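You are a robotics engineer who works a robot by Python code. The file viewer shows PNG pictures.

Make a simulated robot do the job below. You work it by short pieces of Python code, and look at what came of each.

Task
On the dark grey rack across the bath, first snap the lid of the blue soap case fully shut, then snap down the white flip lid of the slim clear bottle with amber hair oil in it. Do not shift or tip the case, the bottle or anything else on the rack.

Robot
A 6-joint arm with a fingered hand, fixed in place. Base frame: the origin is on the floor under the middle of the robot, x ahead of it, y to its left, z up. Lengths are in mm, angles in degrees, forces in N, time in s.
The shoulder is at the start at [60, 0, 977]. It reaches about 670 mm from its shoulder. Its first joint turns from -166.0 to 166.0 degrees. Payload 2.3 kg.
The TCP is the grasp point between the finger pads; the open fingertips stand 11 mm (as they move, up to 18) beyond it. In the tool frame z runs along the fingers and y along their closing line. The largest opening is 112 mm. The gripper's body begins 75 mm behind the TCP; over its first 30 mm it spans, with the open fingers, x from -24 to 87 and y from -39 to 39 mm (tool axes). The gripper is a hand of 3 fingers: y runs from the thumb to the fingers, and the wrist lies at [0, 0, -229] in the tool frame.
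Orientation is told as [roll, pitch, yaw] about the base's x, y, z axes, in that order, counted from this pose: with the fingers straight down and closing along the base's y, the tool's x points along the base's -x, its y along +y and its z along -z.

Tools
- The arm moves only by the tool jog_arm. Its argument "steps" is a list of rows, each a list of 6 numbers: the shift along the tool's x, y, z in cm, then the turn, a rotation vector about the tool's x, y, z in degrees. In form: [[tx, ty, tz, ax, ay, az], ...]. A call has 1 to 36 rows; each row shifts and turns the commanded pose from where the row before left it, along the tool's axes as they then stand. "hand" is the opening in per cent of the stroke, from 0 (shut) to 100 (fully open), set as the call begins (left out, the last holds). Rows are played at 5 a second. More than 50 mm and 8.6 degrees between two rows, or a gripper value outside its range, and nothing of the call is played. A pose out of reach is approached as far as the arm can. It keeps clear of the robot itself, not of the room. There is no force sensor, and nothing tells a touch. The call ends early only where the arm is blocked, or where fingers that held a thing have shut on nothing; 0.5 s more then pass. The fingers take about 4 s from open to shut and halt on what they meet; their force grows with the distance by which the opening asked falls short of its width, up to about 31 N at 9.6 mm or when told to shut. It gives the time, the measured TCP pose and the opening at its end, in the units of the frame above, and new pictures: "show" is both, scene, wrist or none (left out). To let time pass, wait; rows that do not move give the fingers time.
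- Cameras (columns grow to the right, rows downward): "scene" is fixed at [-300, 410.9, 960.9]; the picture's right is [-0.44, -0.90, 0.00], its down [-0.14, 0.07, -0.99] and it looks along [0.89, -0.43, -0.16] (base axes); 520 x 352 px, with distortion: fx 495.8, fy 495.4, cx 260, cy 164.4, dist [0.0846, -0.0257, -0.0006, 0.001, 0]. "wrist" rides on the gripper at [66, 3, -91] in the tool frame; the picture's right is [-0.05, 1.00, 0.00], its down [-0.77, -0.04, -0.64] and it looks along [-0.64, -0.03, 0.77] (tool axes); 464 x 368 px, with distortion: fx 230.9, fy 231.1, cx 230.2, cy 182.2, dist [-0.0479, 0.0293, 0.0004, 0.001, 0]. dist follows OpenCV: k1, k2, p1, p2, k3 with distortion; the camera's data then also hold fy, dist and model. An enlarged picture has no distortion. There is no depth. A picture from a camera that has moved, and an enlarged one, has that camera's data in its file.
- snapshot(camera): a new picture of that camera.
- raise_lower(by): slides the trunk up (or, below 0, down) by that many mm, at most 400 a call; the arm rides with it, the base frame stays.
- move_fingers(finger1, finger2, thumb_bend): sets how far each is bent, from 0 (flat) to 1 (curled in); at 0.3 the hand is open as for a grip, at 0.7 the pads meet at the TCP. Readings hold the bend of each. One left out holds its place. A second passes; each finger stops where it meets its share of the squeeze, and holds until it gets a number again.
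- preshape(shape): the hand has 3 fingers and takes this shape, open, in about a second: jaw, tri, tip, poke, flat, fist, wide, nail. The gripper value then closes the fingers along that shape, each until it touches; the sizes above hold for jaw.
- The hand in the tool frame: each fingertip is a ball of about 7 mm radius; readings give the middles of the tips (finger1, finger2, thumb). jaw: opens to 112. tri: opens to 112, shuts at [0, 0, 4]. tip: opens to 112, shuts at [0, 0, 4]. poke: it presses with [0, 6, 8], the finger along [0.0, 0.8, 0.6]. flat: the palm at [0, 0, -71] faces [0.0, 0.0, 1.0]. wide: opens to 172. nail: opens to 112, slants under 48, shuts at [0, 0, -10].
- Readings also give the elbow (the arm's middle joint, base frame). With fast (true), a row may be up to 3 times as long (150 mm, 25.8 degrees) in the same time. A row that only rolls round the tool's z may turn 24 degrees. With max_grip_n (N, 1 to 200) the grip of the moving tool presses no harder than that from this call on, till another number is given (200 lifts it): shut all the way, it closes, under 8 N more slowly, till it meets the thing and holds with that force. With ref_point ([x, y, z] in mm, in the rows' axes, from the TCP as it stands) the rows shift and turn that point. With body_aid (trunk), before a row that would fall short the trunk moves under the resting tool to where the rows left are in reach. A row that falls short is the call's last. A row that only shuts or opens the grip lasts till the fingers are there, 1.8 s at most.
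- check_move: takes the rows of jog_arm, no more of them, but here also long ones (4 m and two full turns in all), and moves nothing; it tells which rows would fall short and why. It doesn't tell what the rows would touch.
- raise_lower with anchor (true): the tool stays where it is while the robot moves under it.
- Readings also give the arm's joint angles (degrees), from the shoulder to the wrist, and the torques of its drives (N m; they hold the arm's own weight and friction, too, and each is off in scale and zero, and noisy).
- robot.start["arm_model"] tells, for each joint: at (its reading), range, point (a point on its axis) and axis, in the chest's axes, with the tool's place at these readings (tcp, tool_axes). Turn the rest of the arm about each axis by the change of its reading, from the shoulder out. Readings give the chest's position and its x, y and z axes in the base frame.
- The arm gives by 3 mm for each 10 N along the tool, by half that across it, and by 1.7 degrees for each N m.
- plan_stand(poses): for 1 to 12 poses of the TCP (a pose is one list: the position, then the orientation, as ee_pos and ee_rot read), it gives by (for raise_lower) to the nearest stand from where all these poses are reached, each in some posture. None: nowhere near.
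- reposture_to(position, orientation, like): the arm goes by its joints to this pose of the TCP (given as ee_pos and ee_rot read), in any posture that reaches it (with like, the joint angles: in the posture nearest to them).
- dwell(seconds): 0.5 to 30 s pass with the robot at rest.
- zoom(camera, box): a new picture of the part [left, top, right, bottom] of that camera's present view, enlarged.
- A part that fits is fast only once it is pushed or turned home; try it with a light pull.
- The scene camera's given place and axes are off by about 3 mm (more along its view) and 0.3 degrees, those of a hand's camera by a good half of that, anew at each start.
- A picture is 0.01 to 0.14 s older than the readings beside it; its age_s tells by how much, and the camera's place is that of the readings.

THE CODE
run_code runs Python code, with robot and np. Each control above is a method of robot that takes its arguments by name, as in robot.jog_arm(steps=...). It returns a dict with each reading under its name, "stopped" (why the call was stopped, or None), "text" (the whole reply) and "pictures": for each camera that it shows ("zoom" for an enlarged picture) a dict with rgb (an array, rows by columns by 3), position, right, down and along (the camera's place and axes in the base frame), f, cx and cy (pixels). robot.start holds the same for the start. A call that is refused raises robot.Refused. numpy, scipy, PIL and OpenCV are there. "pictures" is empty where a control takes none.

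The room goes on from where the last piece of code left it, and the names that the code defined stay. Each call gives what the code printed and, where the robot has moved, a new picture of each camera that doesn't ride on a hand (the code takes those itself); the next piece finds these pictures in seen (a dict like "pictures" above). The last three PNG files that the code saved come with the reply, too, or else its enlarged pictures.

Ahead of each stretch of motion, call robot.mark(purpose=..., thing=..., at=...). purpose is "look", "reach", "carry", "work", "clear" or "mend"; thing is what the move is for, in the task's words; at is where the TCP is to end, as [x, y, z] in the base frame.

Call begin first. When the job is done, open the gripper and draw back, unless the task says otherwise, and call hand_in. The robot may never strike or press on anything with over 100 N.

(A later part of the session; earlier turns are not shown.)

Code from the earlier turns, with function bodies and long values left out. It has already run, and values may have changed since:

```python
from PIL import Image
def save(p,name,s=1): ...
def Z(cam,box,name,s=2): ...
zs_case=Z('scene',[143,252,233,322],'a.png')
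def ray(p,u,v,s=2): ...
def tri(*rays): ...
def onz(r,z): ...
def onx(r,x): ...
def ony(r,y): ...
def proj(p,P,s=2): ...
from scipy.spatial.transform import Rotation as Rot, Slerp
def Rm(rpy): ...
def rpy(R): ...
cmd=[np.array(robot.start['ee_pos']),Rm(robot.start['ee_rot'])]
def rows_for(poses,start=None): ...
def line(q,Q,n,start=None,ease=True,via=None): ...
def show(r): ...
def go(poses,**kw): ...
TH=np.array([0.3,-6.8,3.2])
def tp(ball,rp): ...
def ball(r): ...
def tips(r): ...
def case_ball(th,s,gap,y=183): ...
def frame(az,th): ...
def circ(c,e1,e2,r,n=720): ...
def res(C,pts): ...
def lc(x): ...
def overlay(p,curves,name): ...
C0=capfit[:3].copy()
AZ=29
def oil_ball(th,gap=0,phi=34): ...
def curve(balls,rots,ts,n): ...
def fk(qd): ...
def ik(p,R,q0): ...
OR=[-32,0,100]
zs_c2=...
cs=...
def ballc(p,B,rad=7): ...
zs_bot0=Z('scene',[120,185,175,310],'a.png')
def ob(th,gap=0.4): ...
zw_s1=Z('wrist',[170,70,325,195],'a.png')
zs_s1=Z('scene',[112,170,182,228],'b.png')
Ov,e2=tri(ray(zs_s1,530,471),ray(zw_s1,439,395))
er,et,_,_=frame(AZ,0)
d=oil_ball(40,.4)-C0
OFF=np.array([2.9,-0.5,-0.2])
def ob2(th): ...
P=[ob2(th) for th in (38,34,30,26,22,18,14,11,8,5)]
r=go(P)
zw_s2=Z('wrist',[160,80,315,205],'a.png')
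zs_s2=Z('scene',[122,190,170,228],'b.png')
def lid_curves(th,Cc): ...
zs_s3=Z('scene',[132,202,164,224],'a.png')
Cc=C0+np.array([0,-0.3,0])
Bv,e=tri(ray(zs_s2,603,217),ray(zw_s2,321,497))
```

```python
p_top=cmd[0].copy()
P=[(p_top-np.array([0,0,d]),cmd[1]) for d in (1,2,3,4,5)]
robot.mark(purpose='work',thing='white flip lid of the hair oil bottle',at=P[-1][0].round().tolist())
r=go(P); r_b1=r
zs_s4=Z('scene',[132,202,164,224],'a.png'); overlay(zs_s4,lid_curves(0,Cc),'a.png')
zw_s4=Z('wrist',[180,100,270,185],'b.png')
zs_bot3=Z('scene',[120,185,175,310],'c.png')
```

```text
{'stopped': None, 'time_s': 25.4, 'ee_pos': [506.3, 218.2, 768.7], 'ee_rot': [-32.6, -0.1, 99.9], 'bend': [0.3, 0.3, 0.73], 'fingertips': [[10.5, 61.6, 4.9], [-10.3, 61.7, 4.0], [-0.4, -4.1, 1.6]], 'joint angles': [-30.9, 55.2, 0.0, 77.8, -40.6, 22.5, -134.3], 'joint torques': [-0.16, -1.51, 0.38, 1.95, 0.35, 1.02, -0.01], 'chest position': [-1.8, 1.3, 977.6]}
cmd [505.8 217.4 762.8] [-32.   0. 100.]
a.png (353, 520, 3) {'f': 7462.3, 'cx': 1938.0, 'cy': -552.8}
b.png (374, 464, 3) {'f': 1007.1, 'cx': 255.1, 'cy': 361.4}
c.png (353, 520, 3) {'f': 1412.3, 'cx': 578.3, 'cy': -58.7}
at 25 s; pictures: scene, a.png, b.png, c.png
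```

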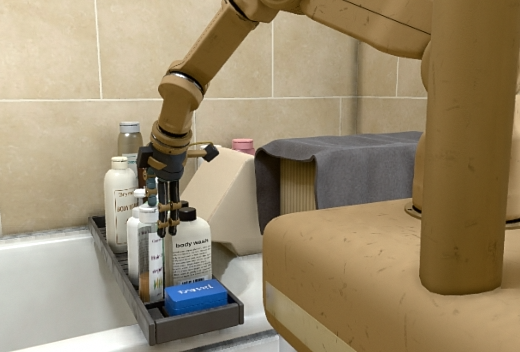

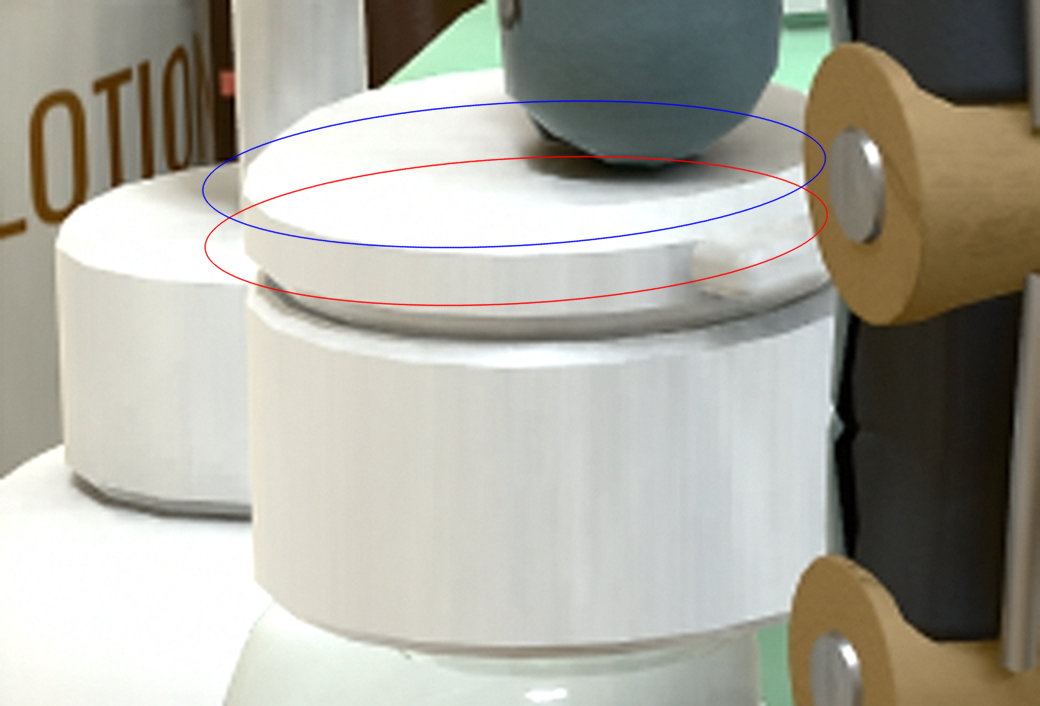

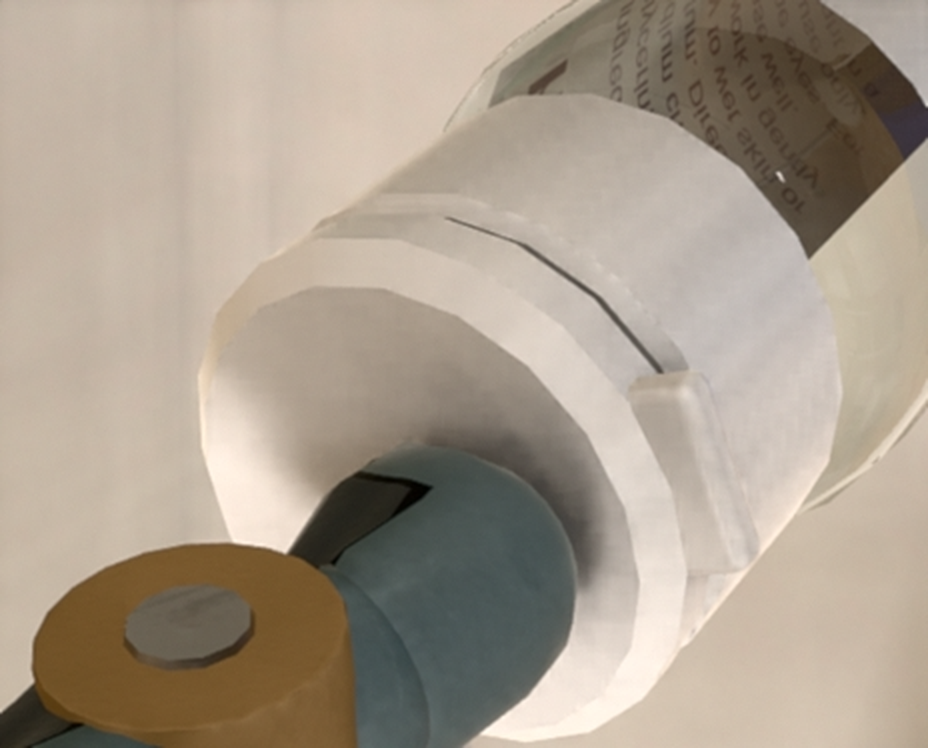

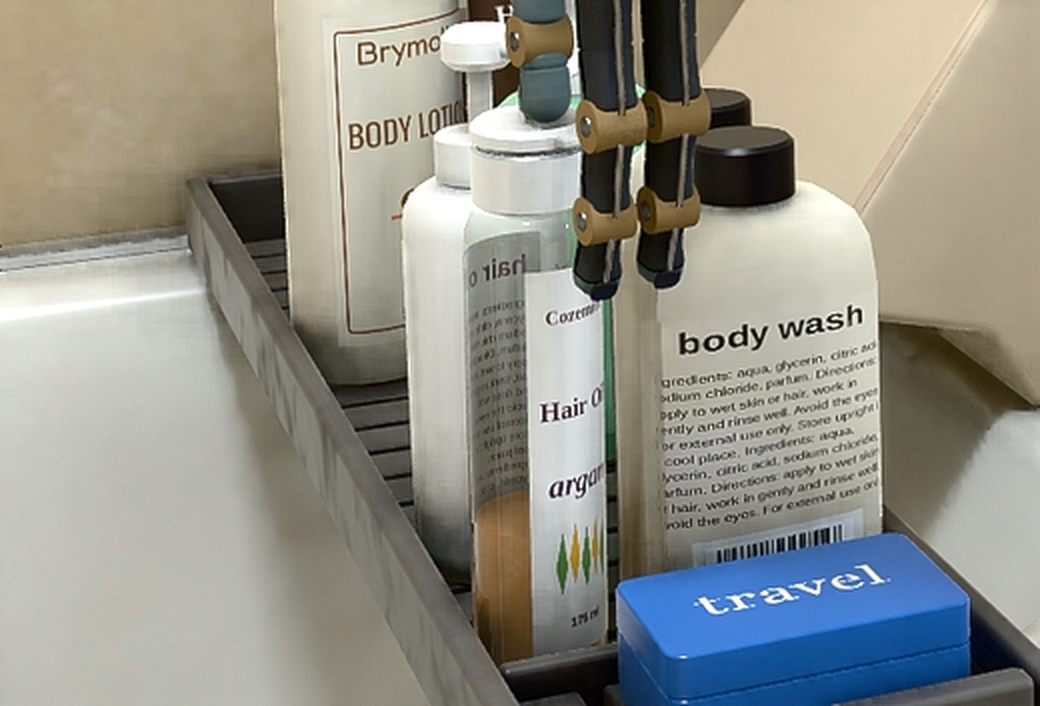

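```python
def stack(cam,box,k=4):
    zz=[robot.zoom(camera=cam,box=box)['pictures']['zoom'] for _ in range(k)]
    z=dict(zz[0]); z['rgb']=np.mean([q['rgb'] for q in zz],0).astype(np.uint8); return z
def enh(z,crop,s=3,lo=140,hi=255):
    g=z['rgb'].astype(float).mean(2); g=np.clip((g-lo)/(hi-lo),0,1)*255
    im=Image.fromarray(g.astype(np.uint8)).crop(crop); return im.resize((im.width*s,im.height*s*4//3),Image.BICUBIC)
A=enh(zs_s3,(90,85,420,185)); B=enh(zs_s4,(113,95,443,195))
C=Image.new('L',(A.width,A.height*2)); C.paste(A,(0,0)); C.paste(B,(0,A.height)); C.save('a.png')
zr=Z('scene',[104,151,136,173],'b.png')
zr2=Z('scene',[228,134,260,156],'c.png')
```

```text
b.png (353, 520, 3) {'f': 7462.3, 'cx': 2354.7, 'cy': 211.8}
c.png (353, 520, 3) {'f': 7462.3, 'cx': 500.6, 'cy': 468.5}
at 25 s; pictures: a.png, b.png, c.png
```

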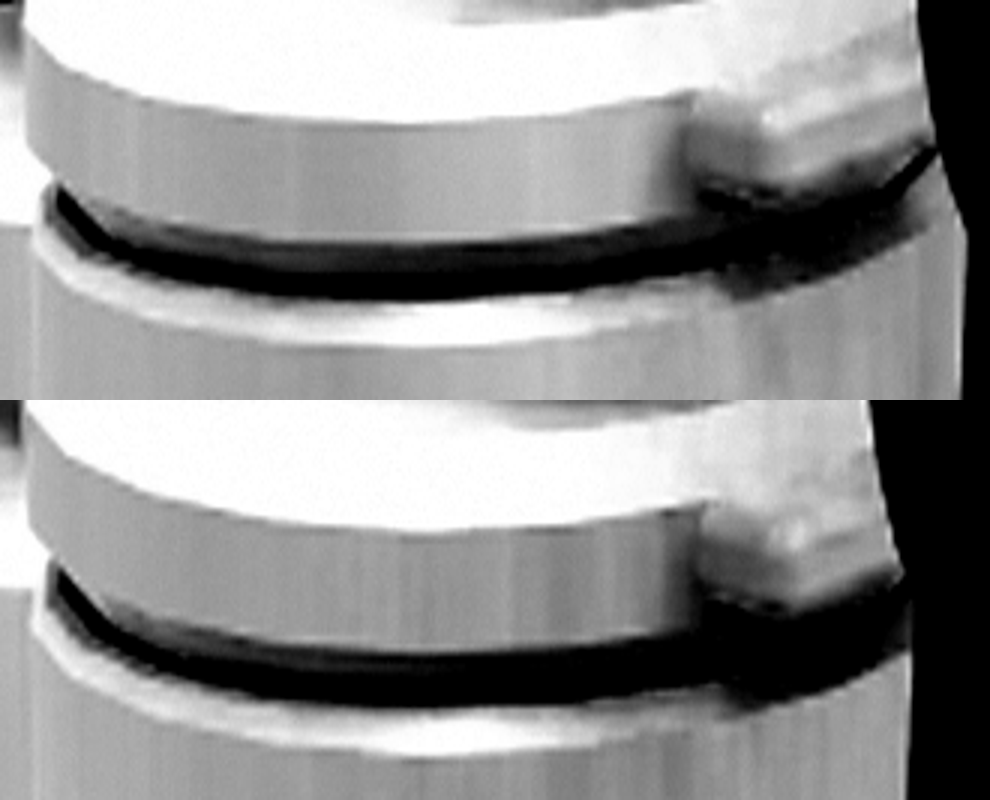

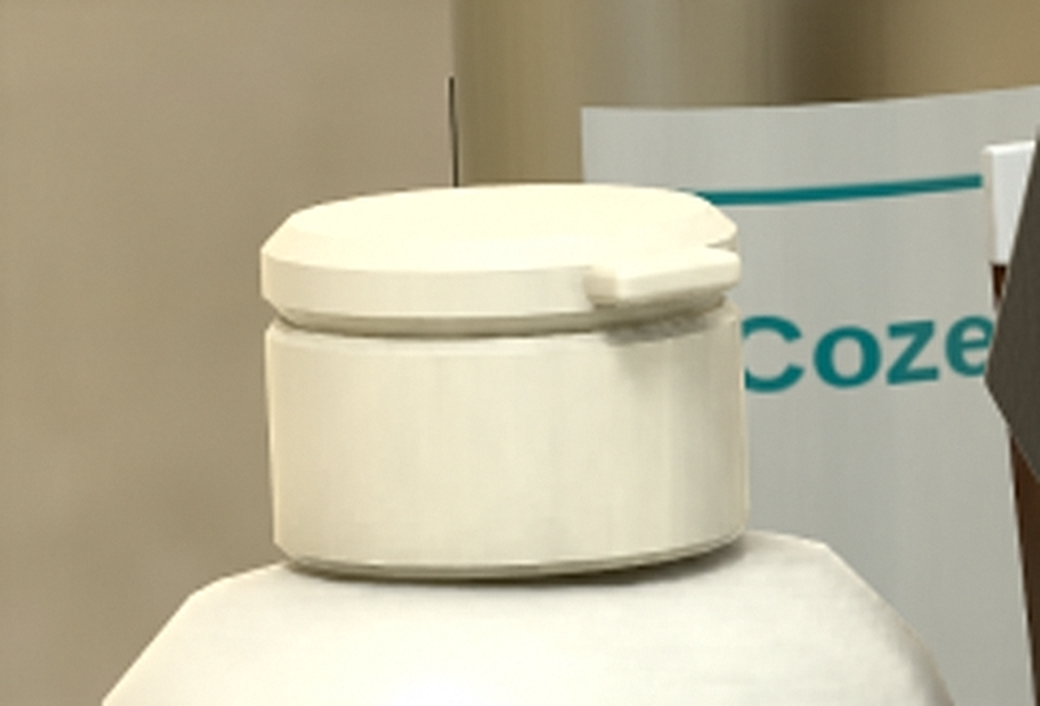

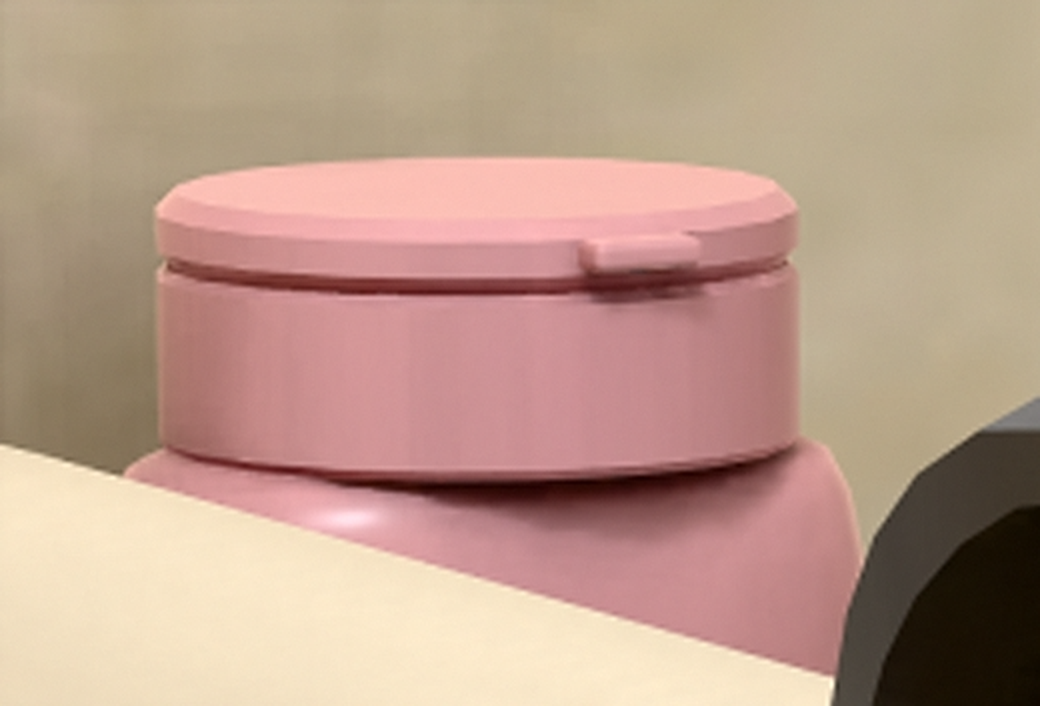

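```python
P=[(p_top+np.array([0,0,d]),cmd[1]) for d in (-4.4,-3.8,-3.2,-2.7,-2.2,-1.8,-1.4,-1.0,-0.6,-0.2,0.2,0.7,1.3,2,3,4.5,7,10)]
robot.mark(purpose='clear',thing='white flip lid of the hair oil bottle',at=P[-1][0].round().tolist())
r=go(P); r_b2=r
zs_s5=Z('scene',[132,202,164,224],'a.png'); overlay(zs_s5,lid_curves(0,Cc),'a.png')
w5=robot.snapshot(camera='wrist')['pictures']['wrist']; save(w5,'b.png',2)
zs_bot4=Z('scene',[120,185,175,310],'c.png')
```

```text
{'stopped': None, 'time_s': 29.5, 'ee_pos': [505.9, 217.1, 778.3], 'ee_rot': [-32.1, 0.0, 99.9], 'bend': [0.3, 0.3, 0.7], 'fingertips': [[10.5, 61.6, 4.9], [-10.3, 61.7, 4.0], [-0.3, -8.4, 4.0]], 'joint angles': [-30.9, 53.3, 0.0, 78.0, -37.8, 24.6, -138.4], 'joint torques': [-0.13, -7.08, 0.28, -2.38, -0.13, -0.12, 0.01], 'chest position': [-0.3, 1.4, 977.5]}
cmd [505.8 217.4 777.8] [-32.   0. 100.]
a.png (353, 520, 3) {'f': 7462.3, 'cx': 1938.0, 'cy': -552.8}
c.png (353, 520, 3) {'f': 1412.3, 'cx': 578.3, 'cy': -58.7}
at 30 s; pictures: scene, a.png, b.png, c.png
```

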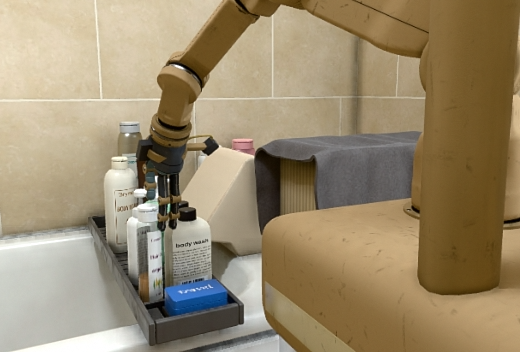

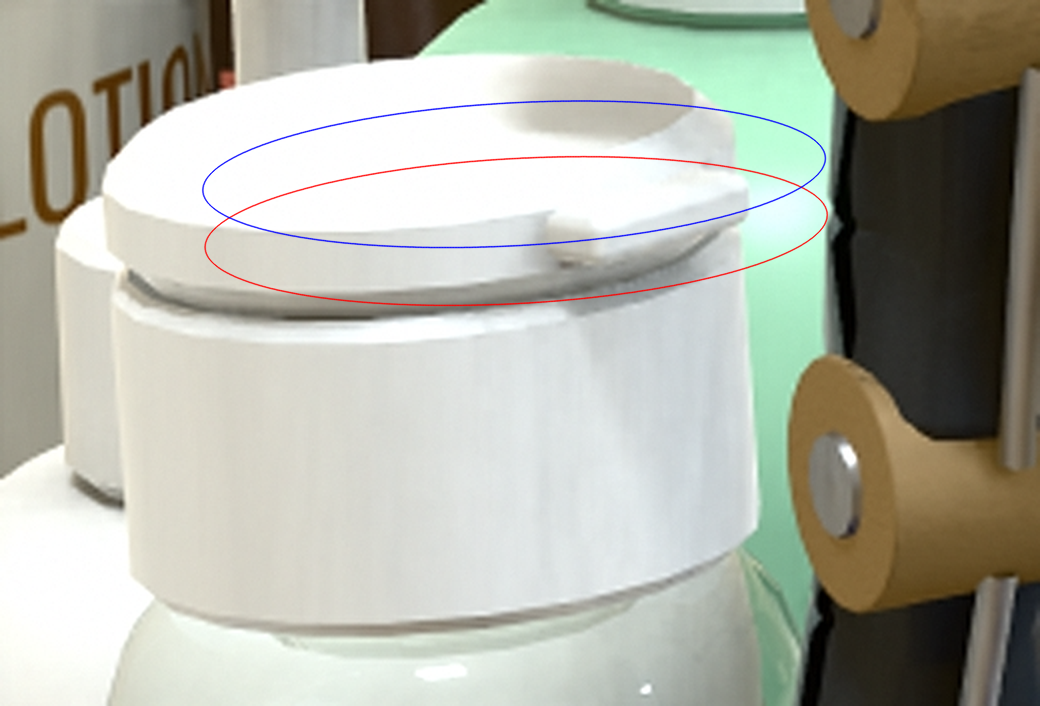

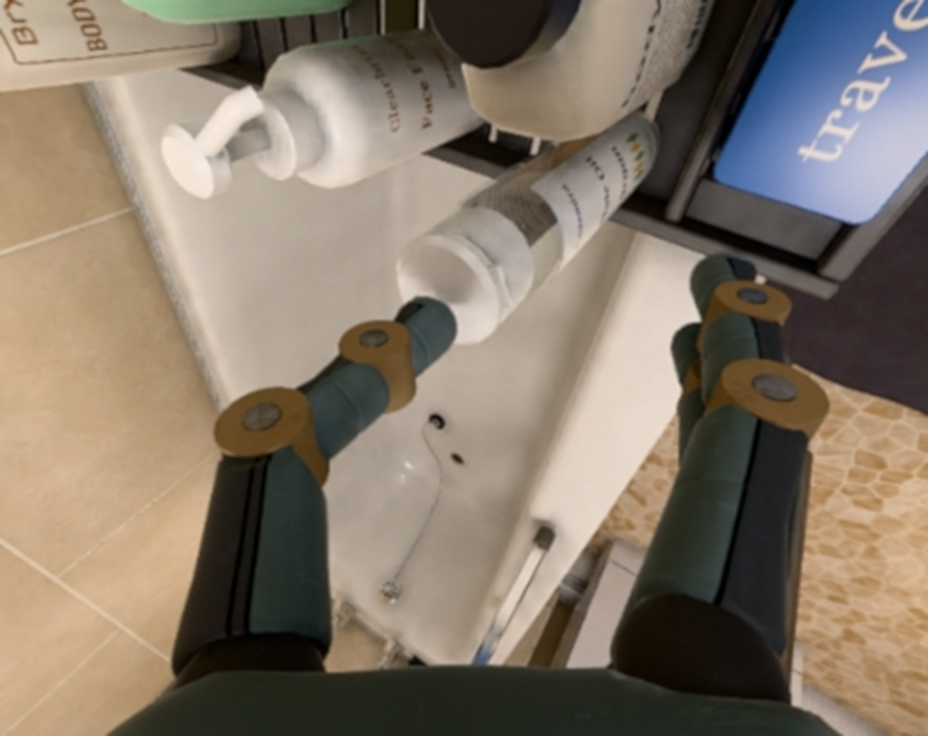

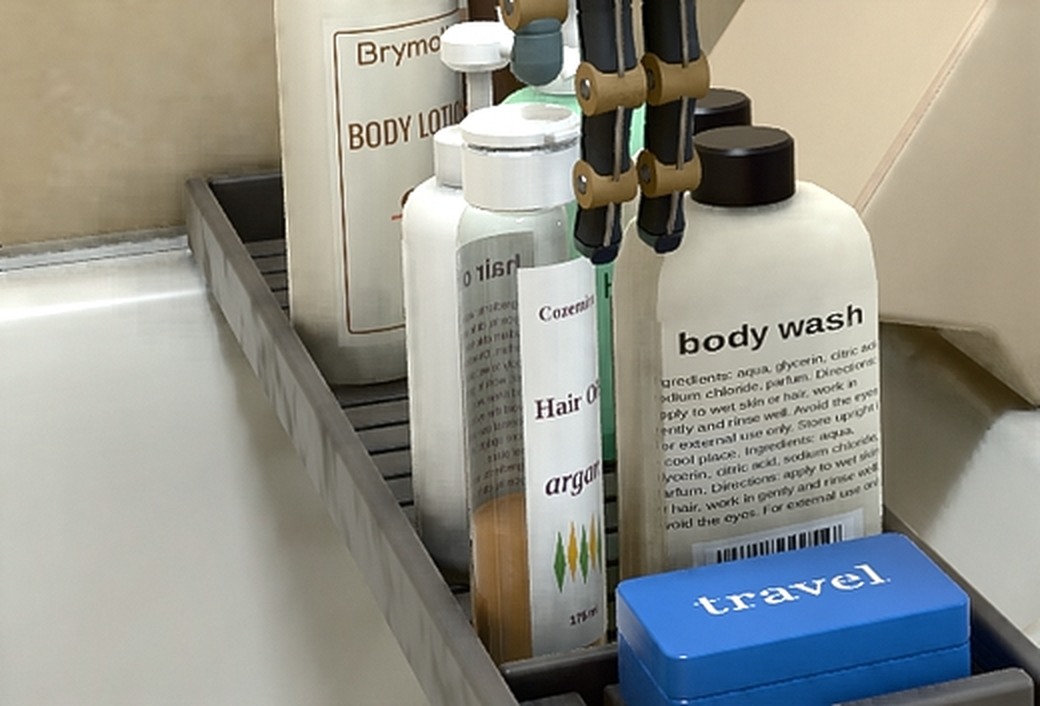

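```python
zs_s6=Z('scene',[132,202,164,224],'a.png'); overlay(zs_s6,lid_curves(0,Cc),'a.png')
zs_bot5=Z('scene',[120,185,175,310],'c.png')
d=np.abs(zs_bot5['rgb'].astype(int)-zs_bot0['rgb'].astype(int)).max(2)
Image.fromarray(np.clip(d*3,0,255).astype(np.uint8)).resize((1040,706)).save('b.png')
zw_c4=Z('wrist',[300,0,464,155],'c.png')
```

```text
a.png (353, 520, 3) {'f': 7462.3, 'cx': 1938.0, 'cy': -552.8}
c.png (353, 520, 3) {'f': 1412.3, 'cx': 578.3, 'cy': -58.7}
c.png (374, 464, 3) {'f': 544.8, 'cx': -100.9, 'cy': 438.0}
at 30 s; pictures: a.png, b.png, c.png
```

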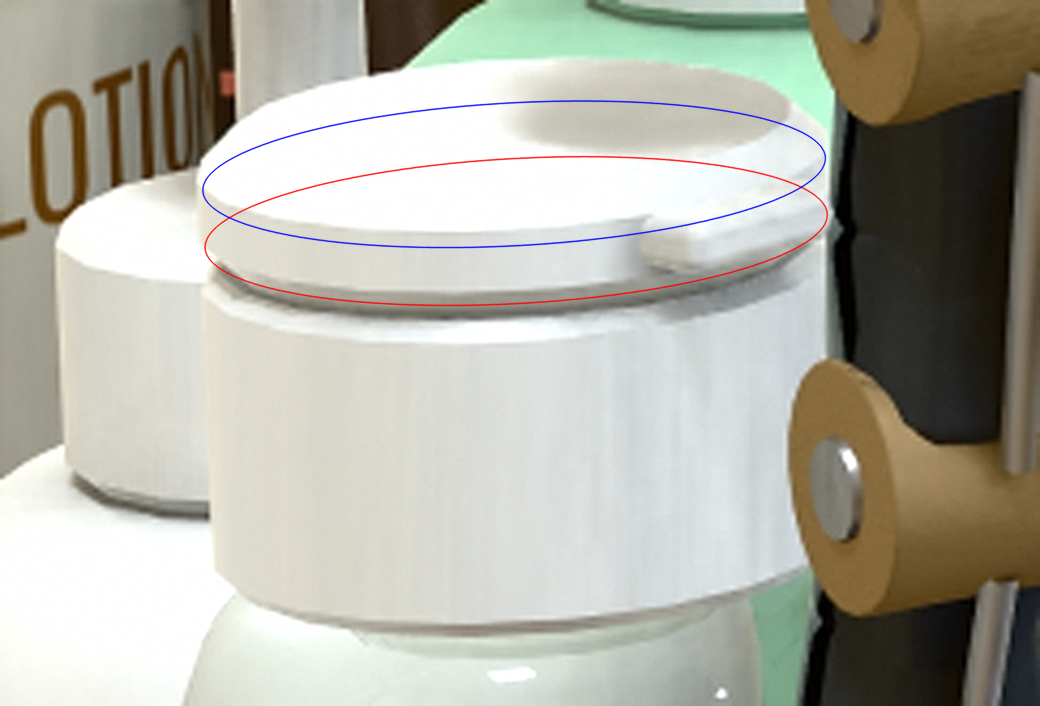

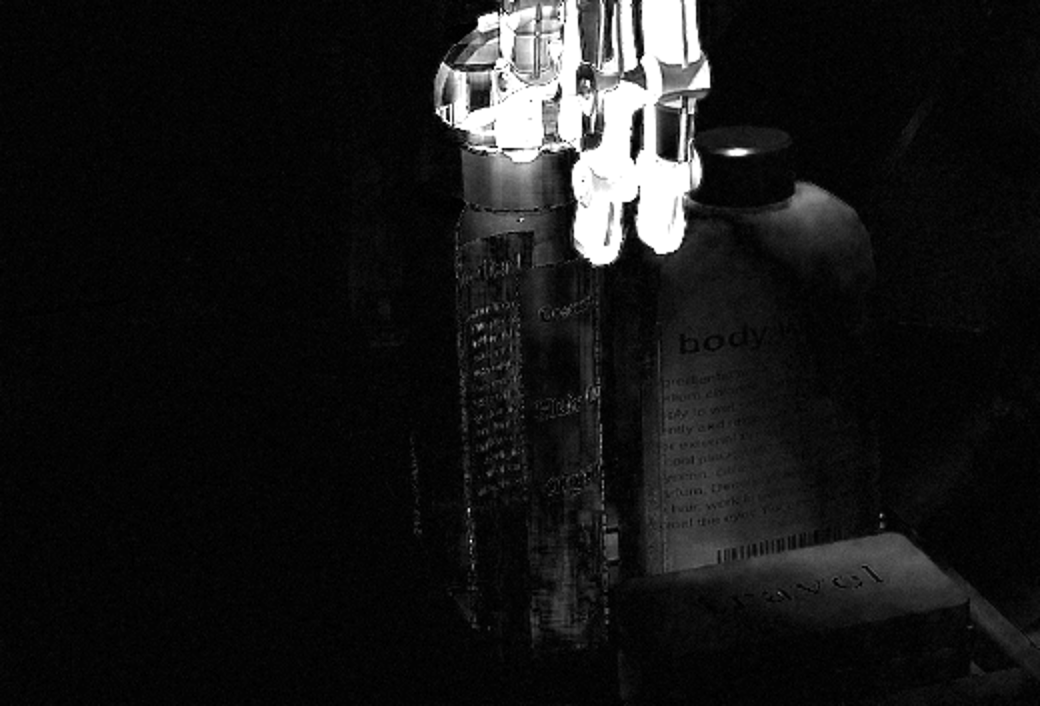

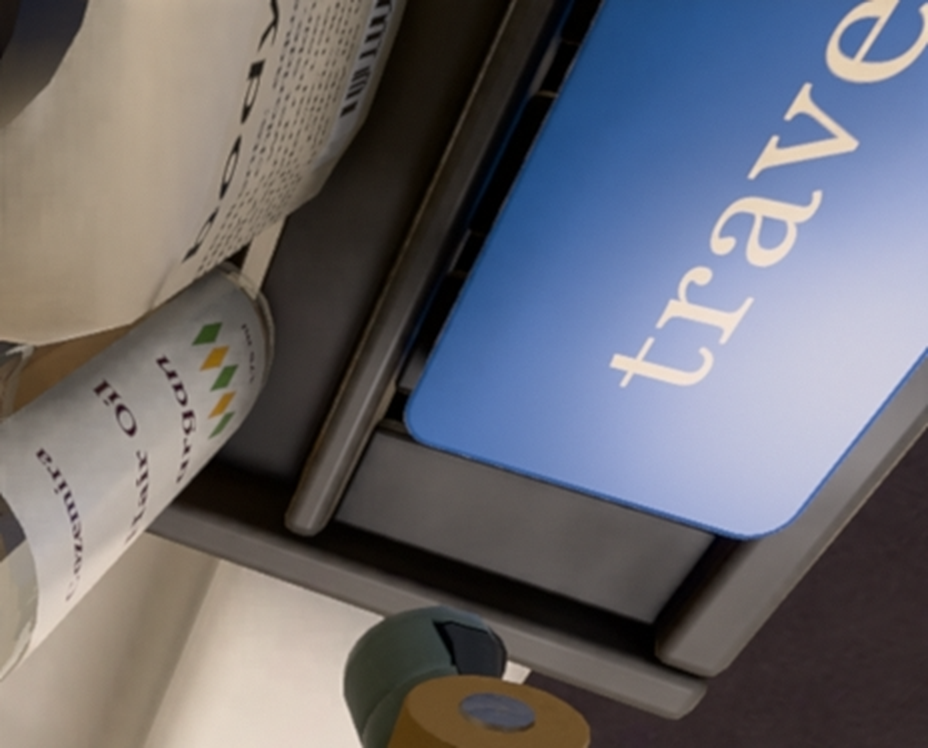

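```python
OM=[-5,-12,55]
b0=cmd[0]+cmd[1]@TH; b1=np.array([435,200,795.]); b2=np.array([440,98,740.]); b3=np.array([443,106,626.5])
n=17; P=[]
sl=Slerp([0,1],Rot.from_matrix([cmd[1],Rm(OM)]))
w=np.ones(n); w[:3]=[.2,.5,.8]; w[-5:]=[.8,.55,.3,.1,0]; ks=np.cumsum(w)/w.sum()
for i in range(1,n+1):
    t=i/n; e=0.3*t+0.7*(3*t*t-2*t**3)
    B=(1-e)**3*b0+3*e*(1-e)**2*b1+3*e*e*(1-e)*b2+e**3*b3
    Q=sl(min(1,ks[i-1])).as_matrix(); P.append((B-Q@TH,Q))
for p,R in P: print((p+R@TH).round(0),'f1',(p+R@np.array([10,62,4])).round(0),'f2',(p+R@np.array([-10,62,4])).round(0),'J3',(p+R@np.array([-9.5,-17,-11])).round(0),'J2',(p+R@np.array([-10,-43,-33])).round(0),'body',(p+R@np.array([-24,-39,-75])).round(0),'cam',(p+R@np.array([87,0,-75])).round(0))
print(robot.check_move(steps=rows_for(P+[tp(b3+[0,22,0],OM)]))['text'])
P_m=P
qq=np.array(r_b2['joint angles'])
for p,R in P[::2]:
    qq,c=ik(p,R,qq); print(qq.round(0),round(c,2))
```

```text
[508. 217. 780.] f1 [452. 198. 743.] f2 [449. 218. 743.] J3 [507. 227. 797.] J2 [518. 229. 830.] body [490. 238. 863.] cam [475. 123. 842.]
[500. 214. 781.] f1 [443. 197. 745.] f2 [440. 217. 745.] J3 [500. 224. 799.] J2 [511. 225. 831.] body [484. 235. 865.] cam [466. 121. 843.]
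[490. 209. 781.] f1 [432. 196. 747.] f2 [430. 216. 748.] J3 [491. 219. 799.] J2 [503. 219. 831.] body [478. 229. 866.] cam [454. 117. 842.]
[480. 203. 781.] f1 [420. 194. 748.] f2 [419. 214. 749.] J3 [483. 211. 799.] J2 [496. 210. 830.] body [472. 221. 867.] cam [441. 111. 841.]
[471. 194. 779.] f1 [409. 190. 747.] f2 [410. 210. 749.] J3 [474. 202. 797.] J2 [488. 199. 828.] body [467. 210. 865.] cam [428. 103. 838.]
[462. 184. 774.] f1 [399. 184. 745.] f2 [401. 203. 747.] J3 [467. 191. 792.] J2 [482. 186. 822.] body [462. 198. 861.] cam [416.  93. 832.]
[455. 172. 767.] f1 [391. 176. 740.] f2 [394. 195. 743.] J3 [461. 178. 785.] J2 [476. 172. 815.] body [459. 183. 854.] cam [406.  83. 825.]
[450. 159. 757.] f1 [385. 168. 733.] f2 [390. 187. 736.] J3 [456. 164. 775.] J2 [472. 157. 804.] body [457. 168. 844.] cam [397.  71. 814.]
[446. 146. 745.] f1 [381. 159. 723.] f2 [387. 178. 726.] J3 [453. 151. 763.] J2 [470. 141. 791.] body [457. 153. 832.] cam [390.  61. 802.]
[443. 134. 730.] f1 [379. 152. 711.] f2 [386. 170. 715.] J3 [452. 138. 748.] J2 [469. 127. 775.] body [458. 138. 817.] cam [385.  51. 787.]
[442. 124. 714.] f1 [378. 146. 697.] f2 [386. 164. 701.] J3 [451. 127. 731.] J2 [468. 114. 758.] body [459. 125. 800.] cam [380.  43. 771.]
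[442. 116. 696.] f1 [379. 142. 683.] f2 [388. 159. 687.] J3 [452. 118. 714.] J2 [469. 103. 739.] body [462. 113. 782.] cam [377.  37. 753.]
[442. 110. 679.] f1 [380. 139. 667.] f2 [390. 156. 672.] J3 [452. 112. 696.] J2 [469.  96. 721.] body [464. 105. 764.] cam [375.  33. 736.]
[442. 107. 662.] f1 [381. 138. 652.] f2 [391. 155. 656.] J3 [453. 108. 679.] J2 [470.  91. 703.] body [466. 100. 746.] cam [374.  31. 719.]
[442. 106. 647.] f1 [382. 138. 638.] f2 [393. 154. 642.] J3 [453. 106. 664.] J2 [470.  89. 688.] body [467.  97. 731.] cam [374.  31. 705.]
[443. 106. 635.] f1 [382. 138. 626.] f2 [393. 154. 630.] J3 [454. 106. 652.] J2 [471.  88. 675.] body [467.  97. 719.] cam [374.  31. 692.]
[443. 106. 626.] f1 [382. 139. 618.] f2 [394. 155. 622.] J3 [454. 106. 643.] J2 [471.  89. 667.] body [468.  97. 710.] cam [374.  31. 684.]
every row is in reach
fingertips at the last pose, as now bent (base frame): [[383.0, 161.0, 617.0], [394.0, 177.0, 622.0], [444.0, 128.0, 627.0]]
[ -31.   52.    0.   80.  -38.   24. -137.] 0.0
[ -31.   49.   -0.   85.  -37.   25. -133.] 0.0
[ -30.   46.    0.   90.  -32.   25. -130.] 0.0
[ -28.   44.    0.   96.  -26.   23. -130.] 0.0
[ -23.   46.   -0.   99.  -16.   20. -133.] 0.0
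[ -19.   51.    0.   98.   -5.   18. -140.] 0.0
[ -15.   58.   -0.   93.    5.   18. -146.] 0.0
[ -14.   65.    0.   88.   11.   17. -149.] 0.0
[ -14.   70.   -0.   85.   13.   16. -150.] 0.0
at 30 s; pictures: scene
```

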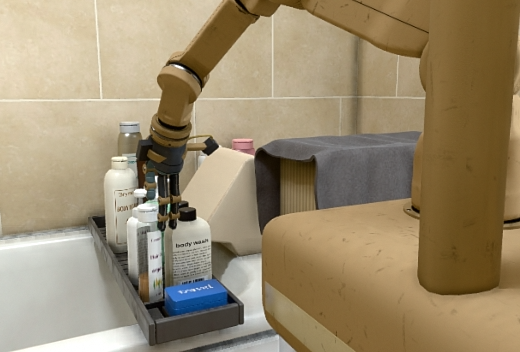

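```python
OM=[3,-12,55]; b3=np.array([443,106,627.5])
P=[]; sl=Slerp([0,1],Rot.from_matrix([cmd[1],Rm(OM)]))
for i in range(1,n+1):
    t=i/n; e=0.3*t+0.7*(3*t*t-2*t**3)
    B=(1-e)**3*b0+3*e*(1-e)**2*b1+3*e*e*(1-e)*b2+e**3*b3
    Q=sl(min(1,ks[i-1])).as_matrix(); P.append((B-Q@TH,Q))
txt=robot.check_move(steps=rows_for(P+[tp(b3+[0,22,0],OM)]))['text']; print(txt)
if txt.startswith('every row'):
    robot.mark(purpose='mend',thing='blue soap case',at=P[-1][0].round().tolist())
    r=go(P,show='wrist'); print(tips(r)); r_m0=r
    w6=r['pictures']['wrist']; save(w6,'a.png',2)
    zs_m0=Z('scene',[143,252,233,322],'b.png')
    zs_m0b=Z('scene',[195,262,255,312],'c.png')
```

```text
every row is in reach
fingertips at the last pose, as now bent (base frame): [[381.0, 160.0, 628.0], [393.0, 176.0, 633.0], [445.0, 128.0, 628.0]]
{'stopped': None, 'time_s': 34.2, 'ee_pos': [437.7, 110.8, 631.3], 'ee_rot': [2.7, -12.1, 55.3], 'bend': [0.3, 0.3, 0.7], 'fingertips': [[10.5, 61.6, 4.9], [-10.3, 61.7, 4.0], [0.3, -8.0, 2.7]], 'joint angles': [-9.9, 72.6, 0.0, 75.0, 15.1, 32.1, -164.1], 'joint torques': [-0.04, -7.61, 0.31, -1.27, 0.13, -0.01, 0.03], 'chest position': [-0.2, 1.1, 977.5]}
cmd [437.3 109.4 631. ] [  3. -12.  55.]
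[[381.3 137.9 627.2]
 [392.7 154.5 632.4]
 [444.4 106.6 628.2]]
b.png (353, 520, 3) {'f': 2521.0, 'cx': 623.8, 'cy': -443.0}
c.png (353, 520, 3) {'f': 3544.3, 'cx': 509.3, 'cy': -695.9}
at 34 s; pictures: scene, a.png, b.png, c.png
```

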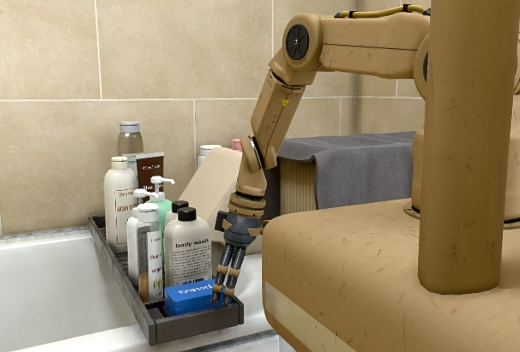

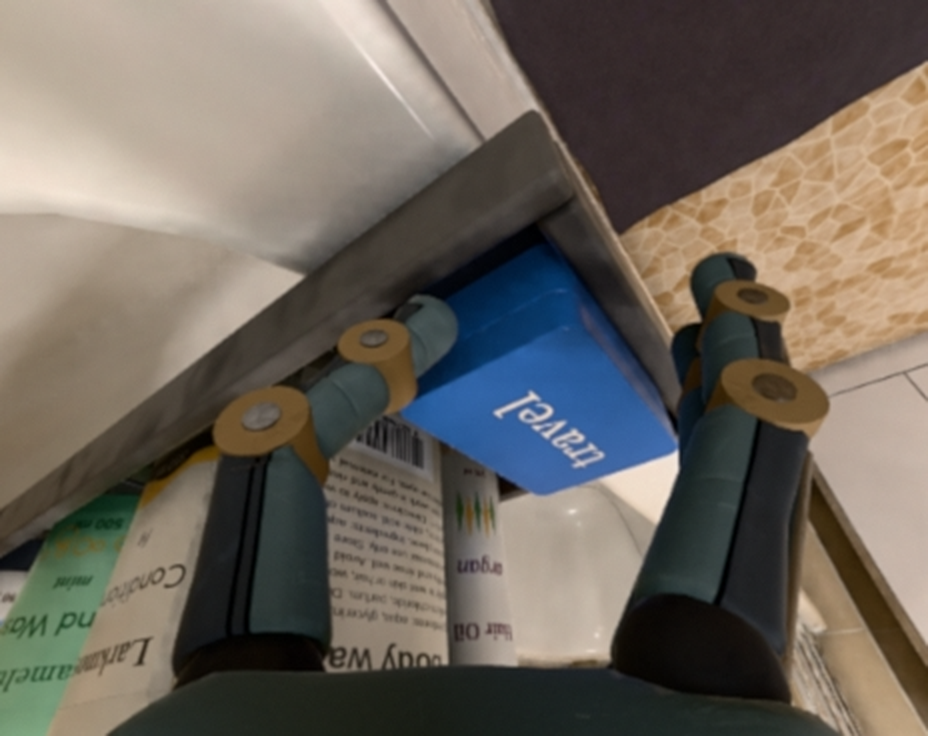

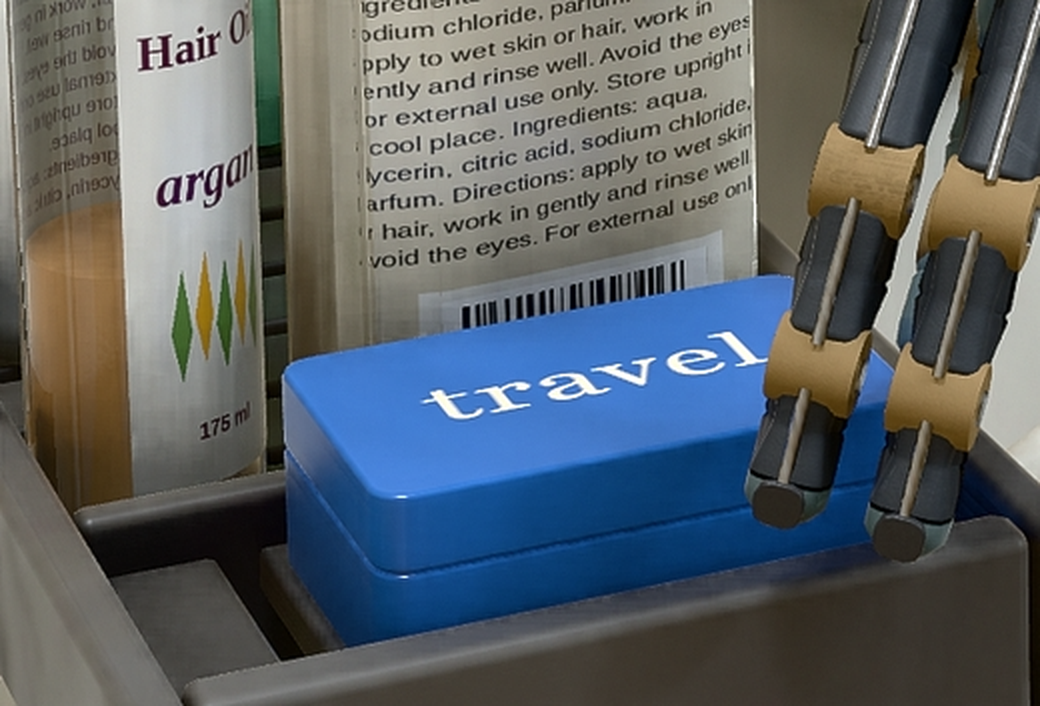

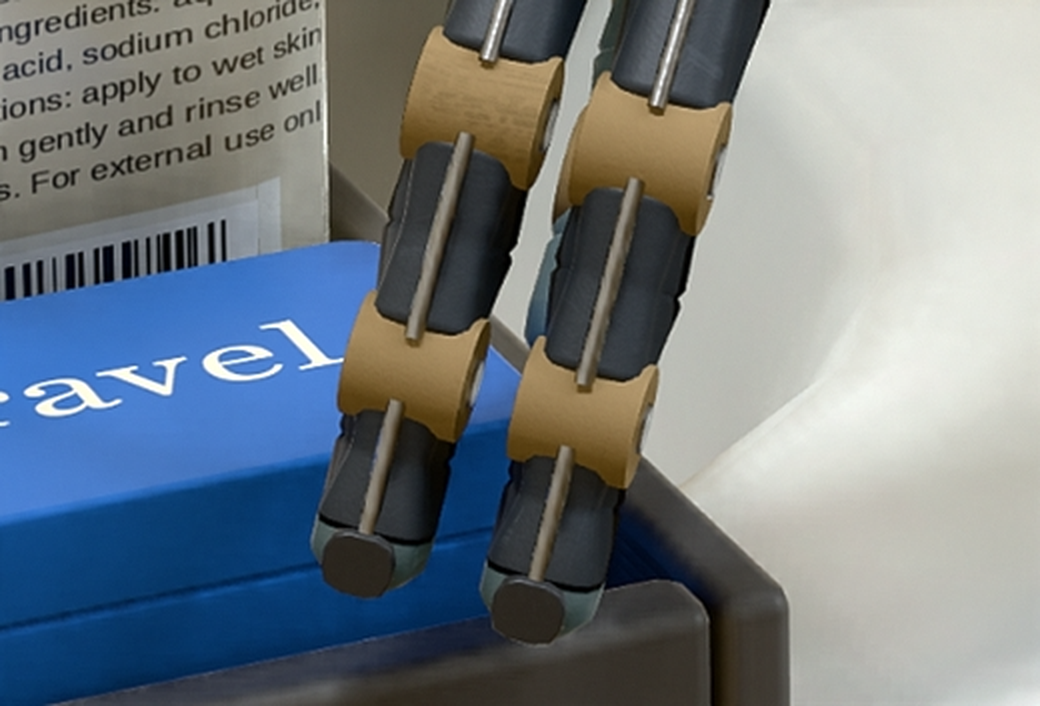

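```python
zw_m=Z('wrist',[180,105,345,255],'a.png')
print('ball',tri(ray(zs_m0b,589,315),ray(w6,428,325)))
print('l foot',tri(ray(zs_c2,772,360),ray(w6,531,392)),'t',tri(ray(zs_c2,422,404),ray(w6,574,467)))
print('corner near -y',tri(ray(zs_c2,906,394),ray(w6,576,326)))
box=np.array([[414,120,630],[475,120,630],[475,211.5,630],[414,211.5,630],[414,120,630]])
overlay(zw_m,[(box,(255,255,0))],'a.png'); overlay(zs_m0,[(box,(255,255,0))],'b.png')
```

```text
a.png (374, 464, 3) {'f': 568.6, 'cx': 151.2, 'cy': 192.5}
ball (array([445.6, 104.6, 626.3]), [0.8, 0.8])
l foot (array([436.8, 138.9, 631.2]), [0.2, 0.2]) t (array([449.8, 194.2, 629.5]), [0.6, 0.6])
corner near -y (array([415.5, 123.8, 630.4]), [0.2, 0.2])
at 34 s; pictures: a.png, b.png
```

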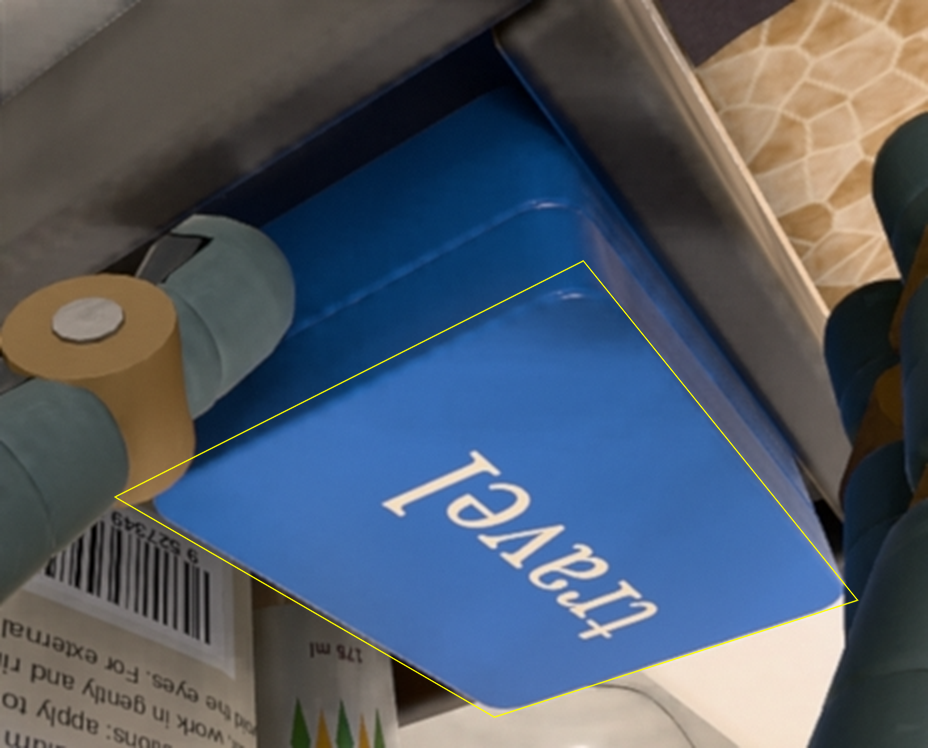

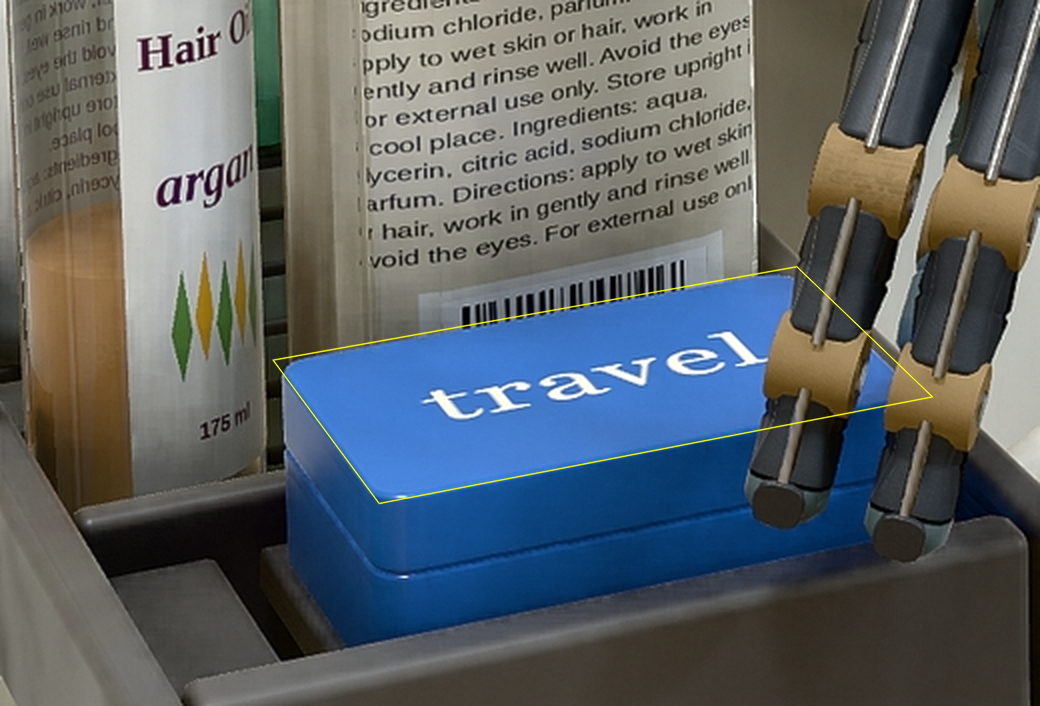

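```python
p0=cmd[0].copy()
ys=[3,6,8,9.5,11,12.5,14,15.5,17,18.5,20,21.2,22,22.5]
P=[(p0+np.array([0.03*y-0.5*min(1,y/8),y,-1.8*min(1,y/8)]),cmd[1]) for y in ys]
robot.mark(purpose='mend',thing='blue soap case',at=P[-1][0].round().tolist())
r=go(P,show='wrist'); print(tips(r))
save(r['pictures']['wrist'],'a.png',2)
zs_m1=Z('scene',[143,252,233,322],'b.png')
Image.fromarray(((zs_m1['rgb'].astype(int)+zs_case['rgb'])//2).astype(np.uint8)).resize((1040,706),Image.LANCZOS).save('c.png')
```

```text
{'stopped': None, 'time_s': 37.3, 'ee_pos': [436.5, 132.6, 630.3], 'ee_rot': [2.7, -12.1, 55.3], 'bend': [0.3, 0.3, 0.7], 'fingertips': [[10.5, 61.6, 4.9], [-10.3, 61.7, 4.0], [0.3, -8.0, 2.7]], 'joint angles': [-13.3, 73.6, 0.0, 73.1, 14.0, 32.3, -159.7], 'joint torques': [-0.18, -6.89, 0.34, -1.77, 0.05, 0.03, 0.05], 'chest position': [-0.2, 1.1, 977.5]}
cmd [437.5 131.9 629.2] [  3. -12.  55.]
[[380.1 159.7 626.2]
 [391.5 176.3 631.4]
 [443.2 128.4 627.2]]
b.png (353, 520, 3) {'f': 2521.0, 'cx': 623.8, 'cy': -443.0}
at 37 s; pictures: scene, a.png, b.png, c.png
```

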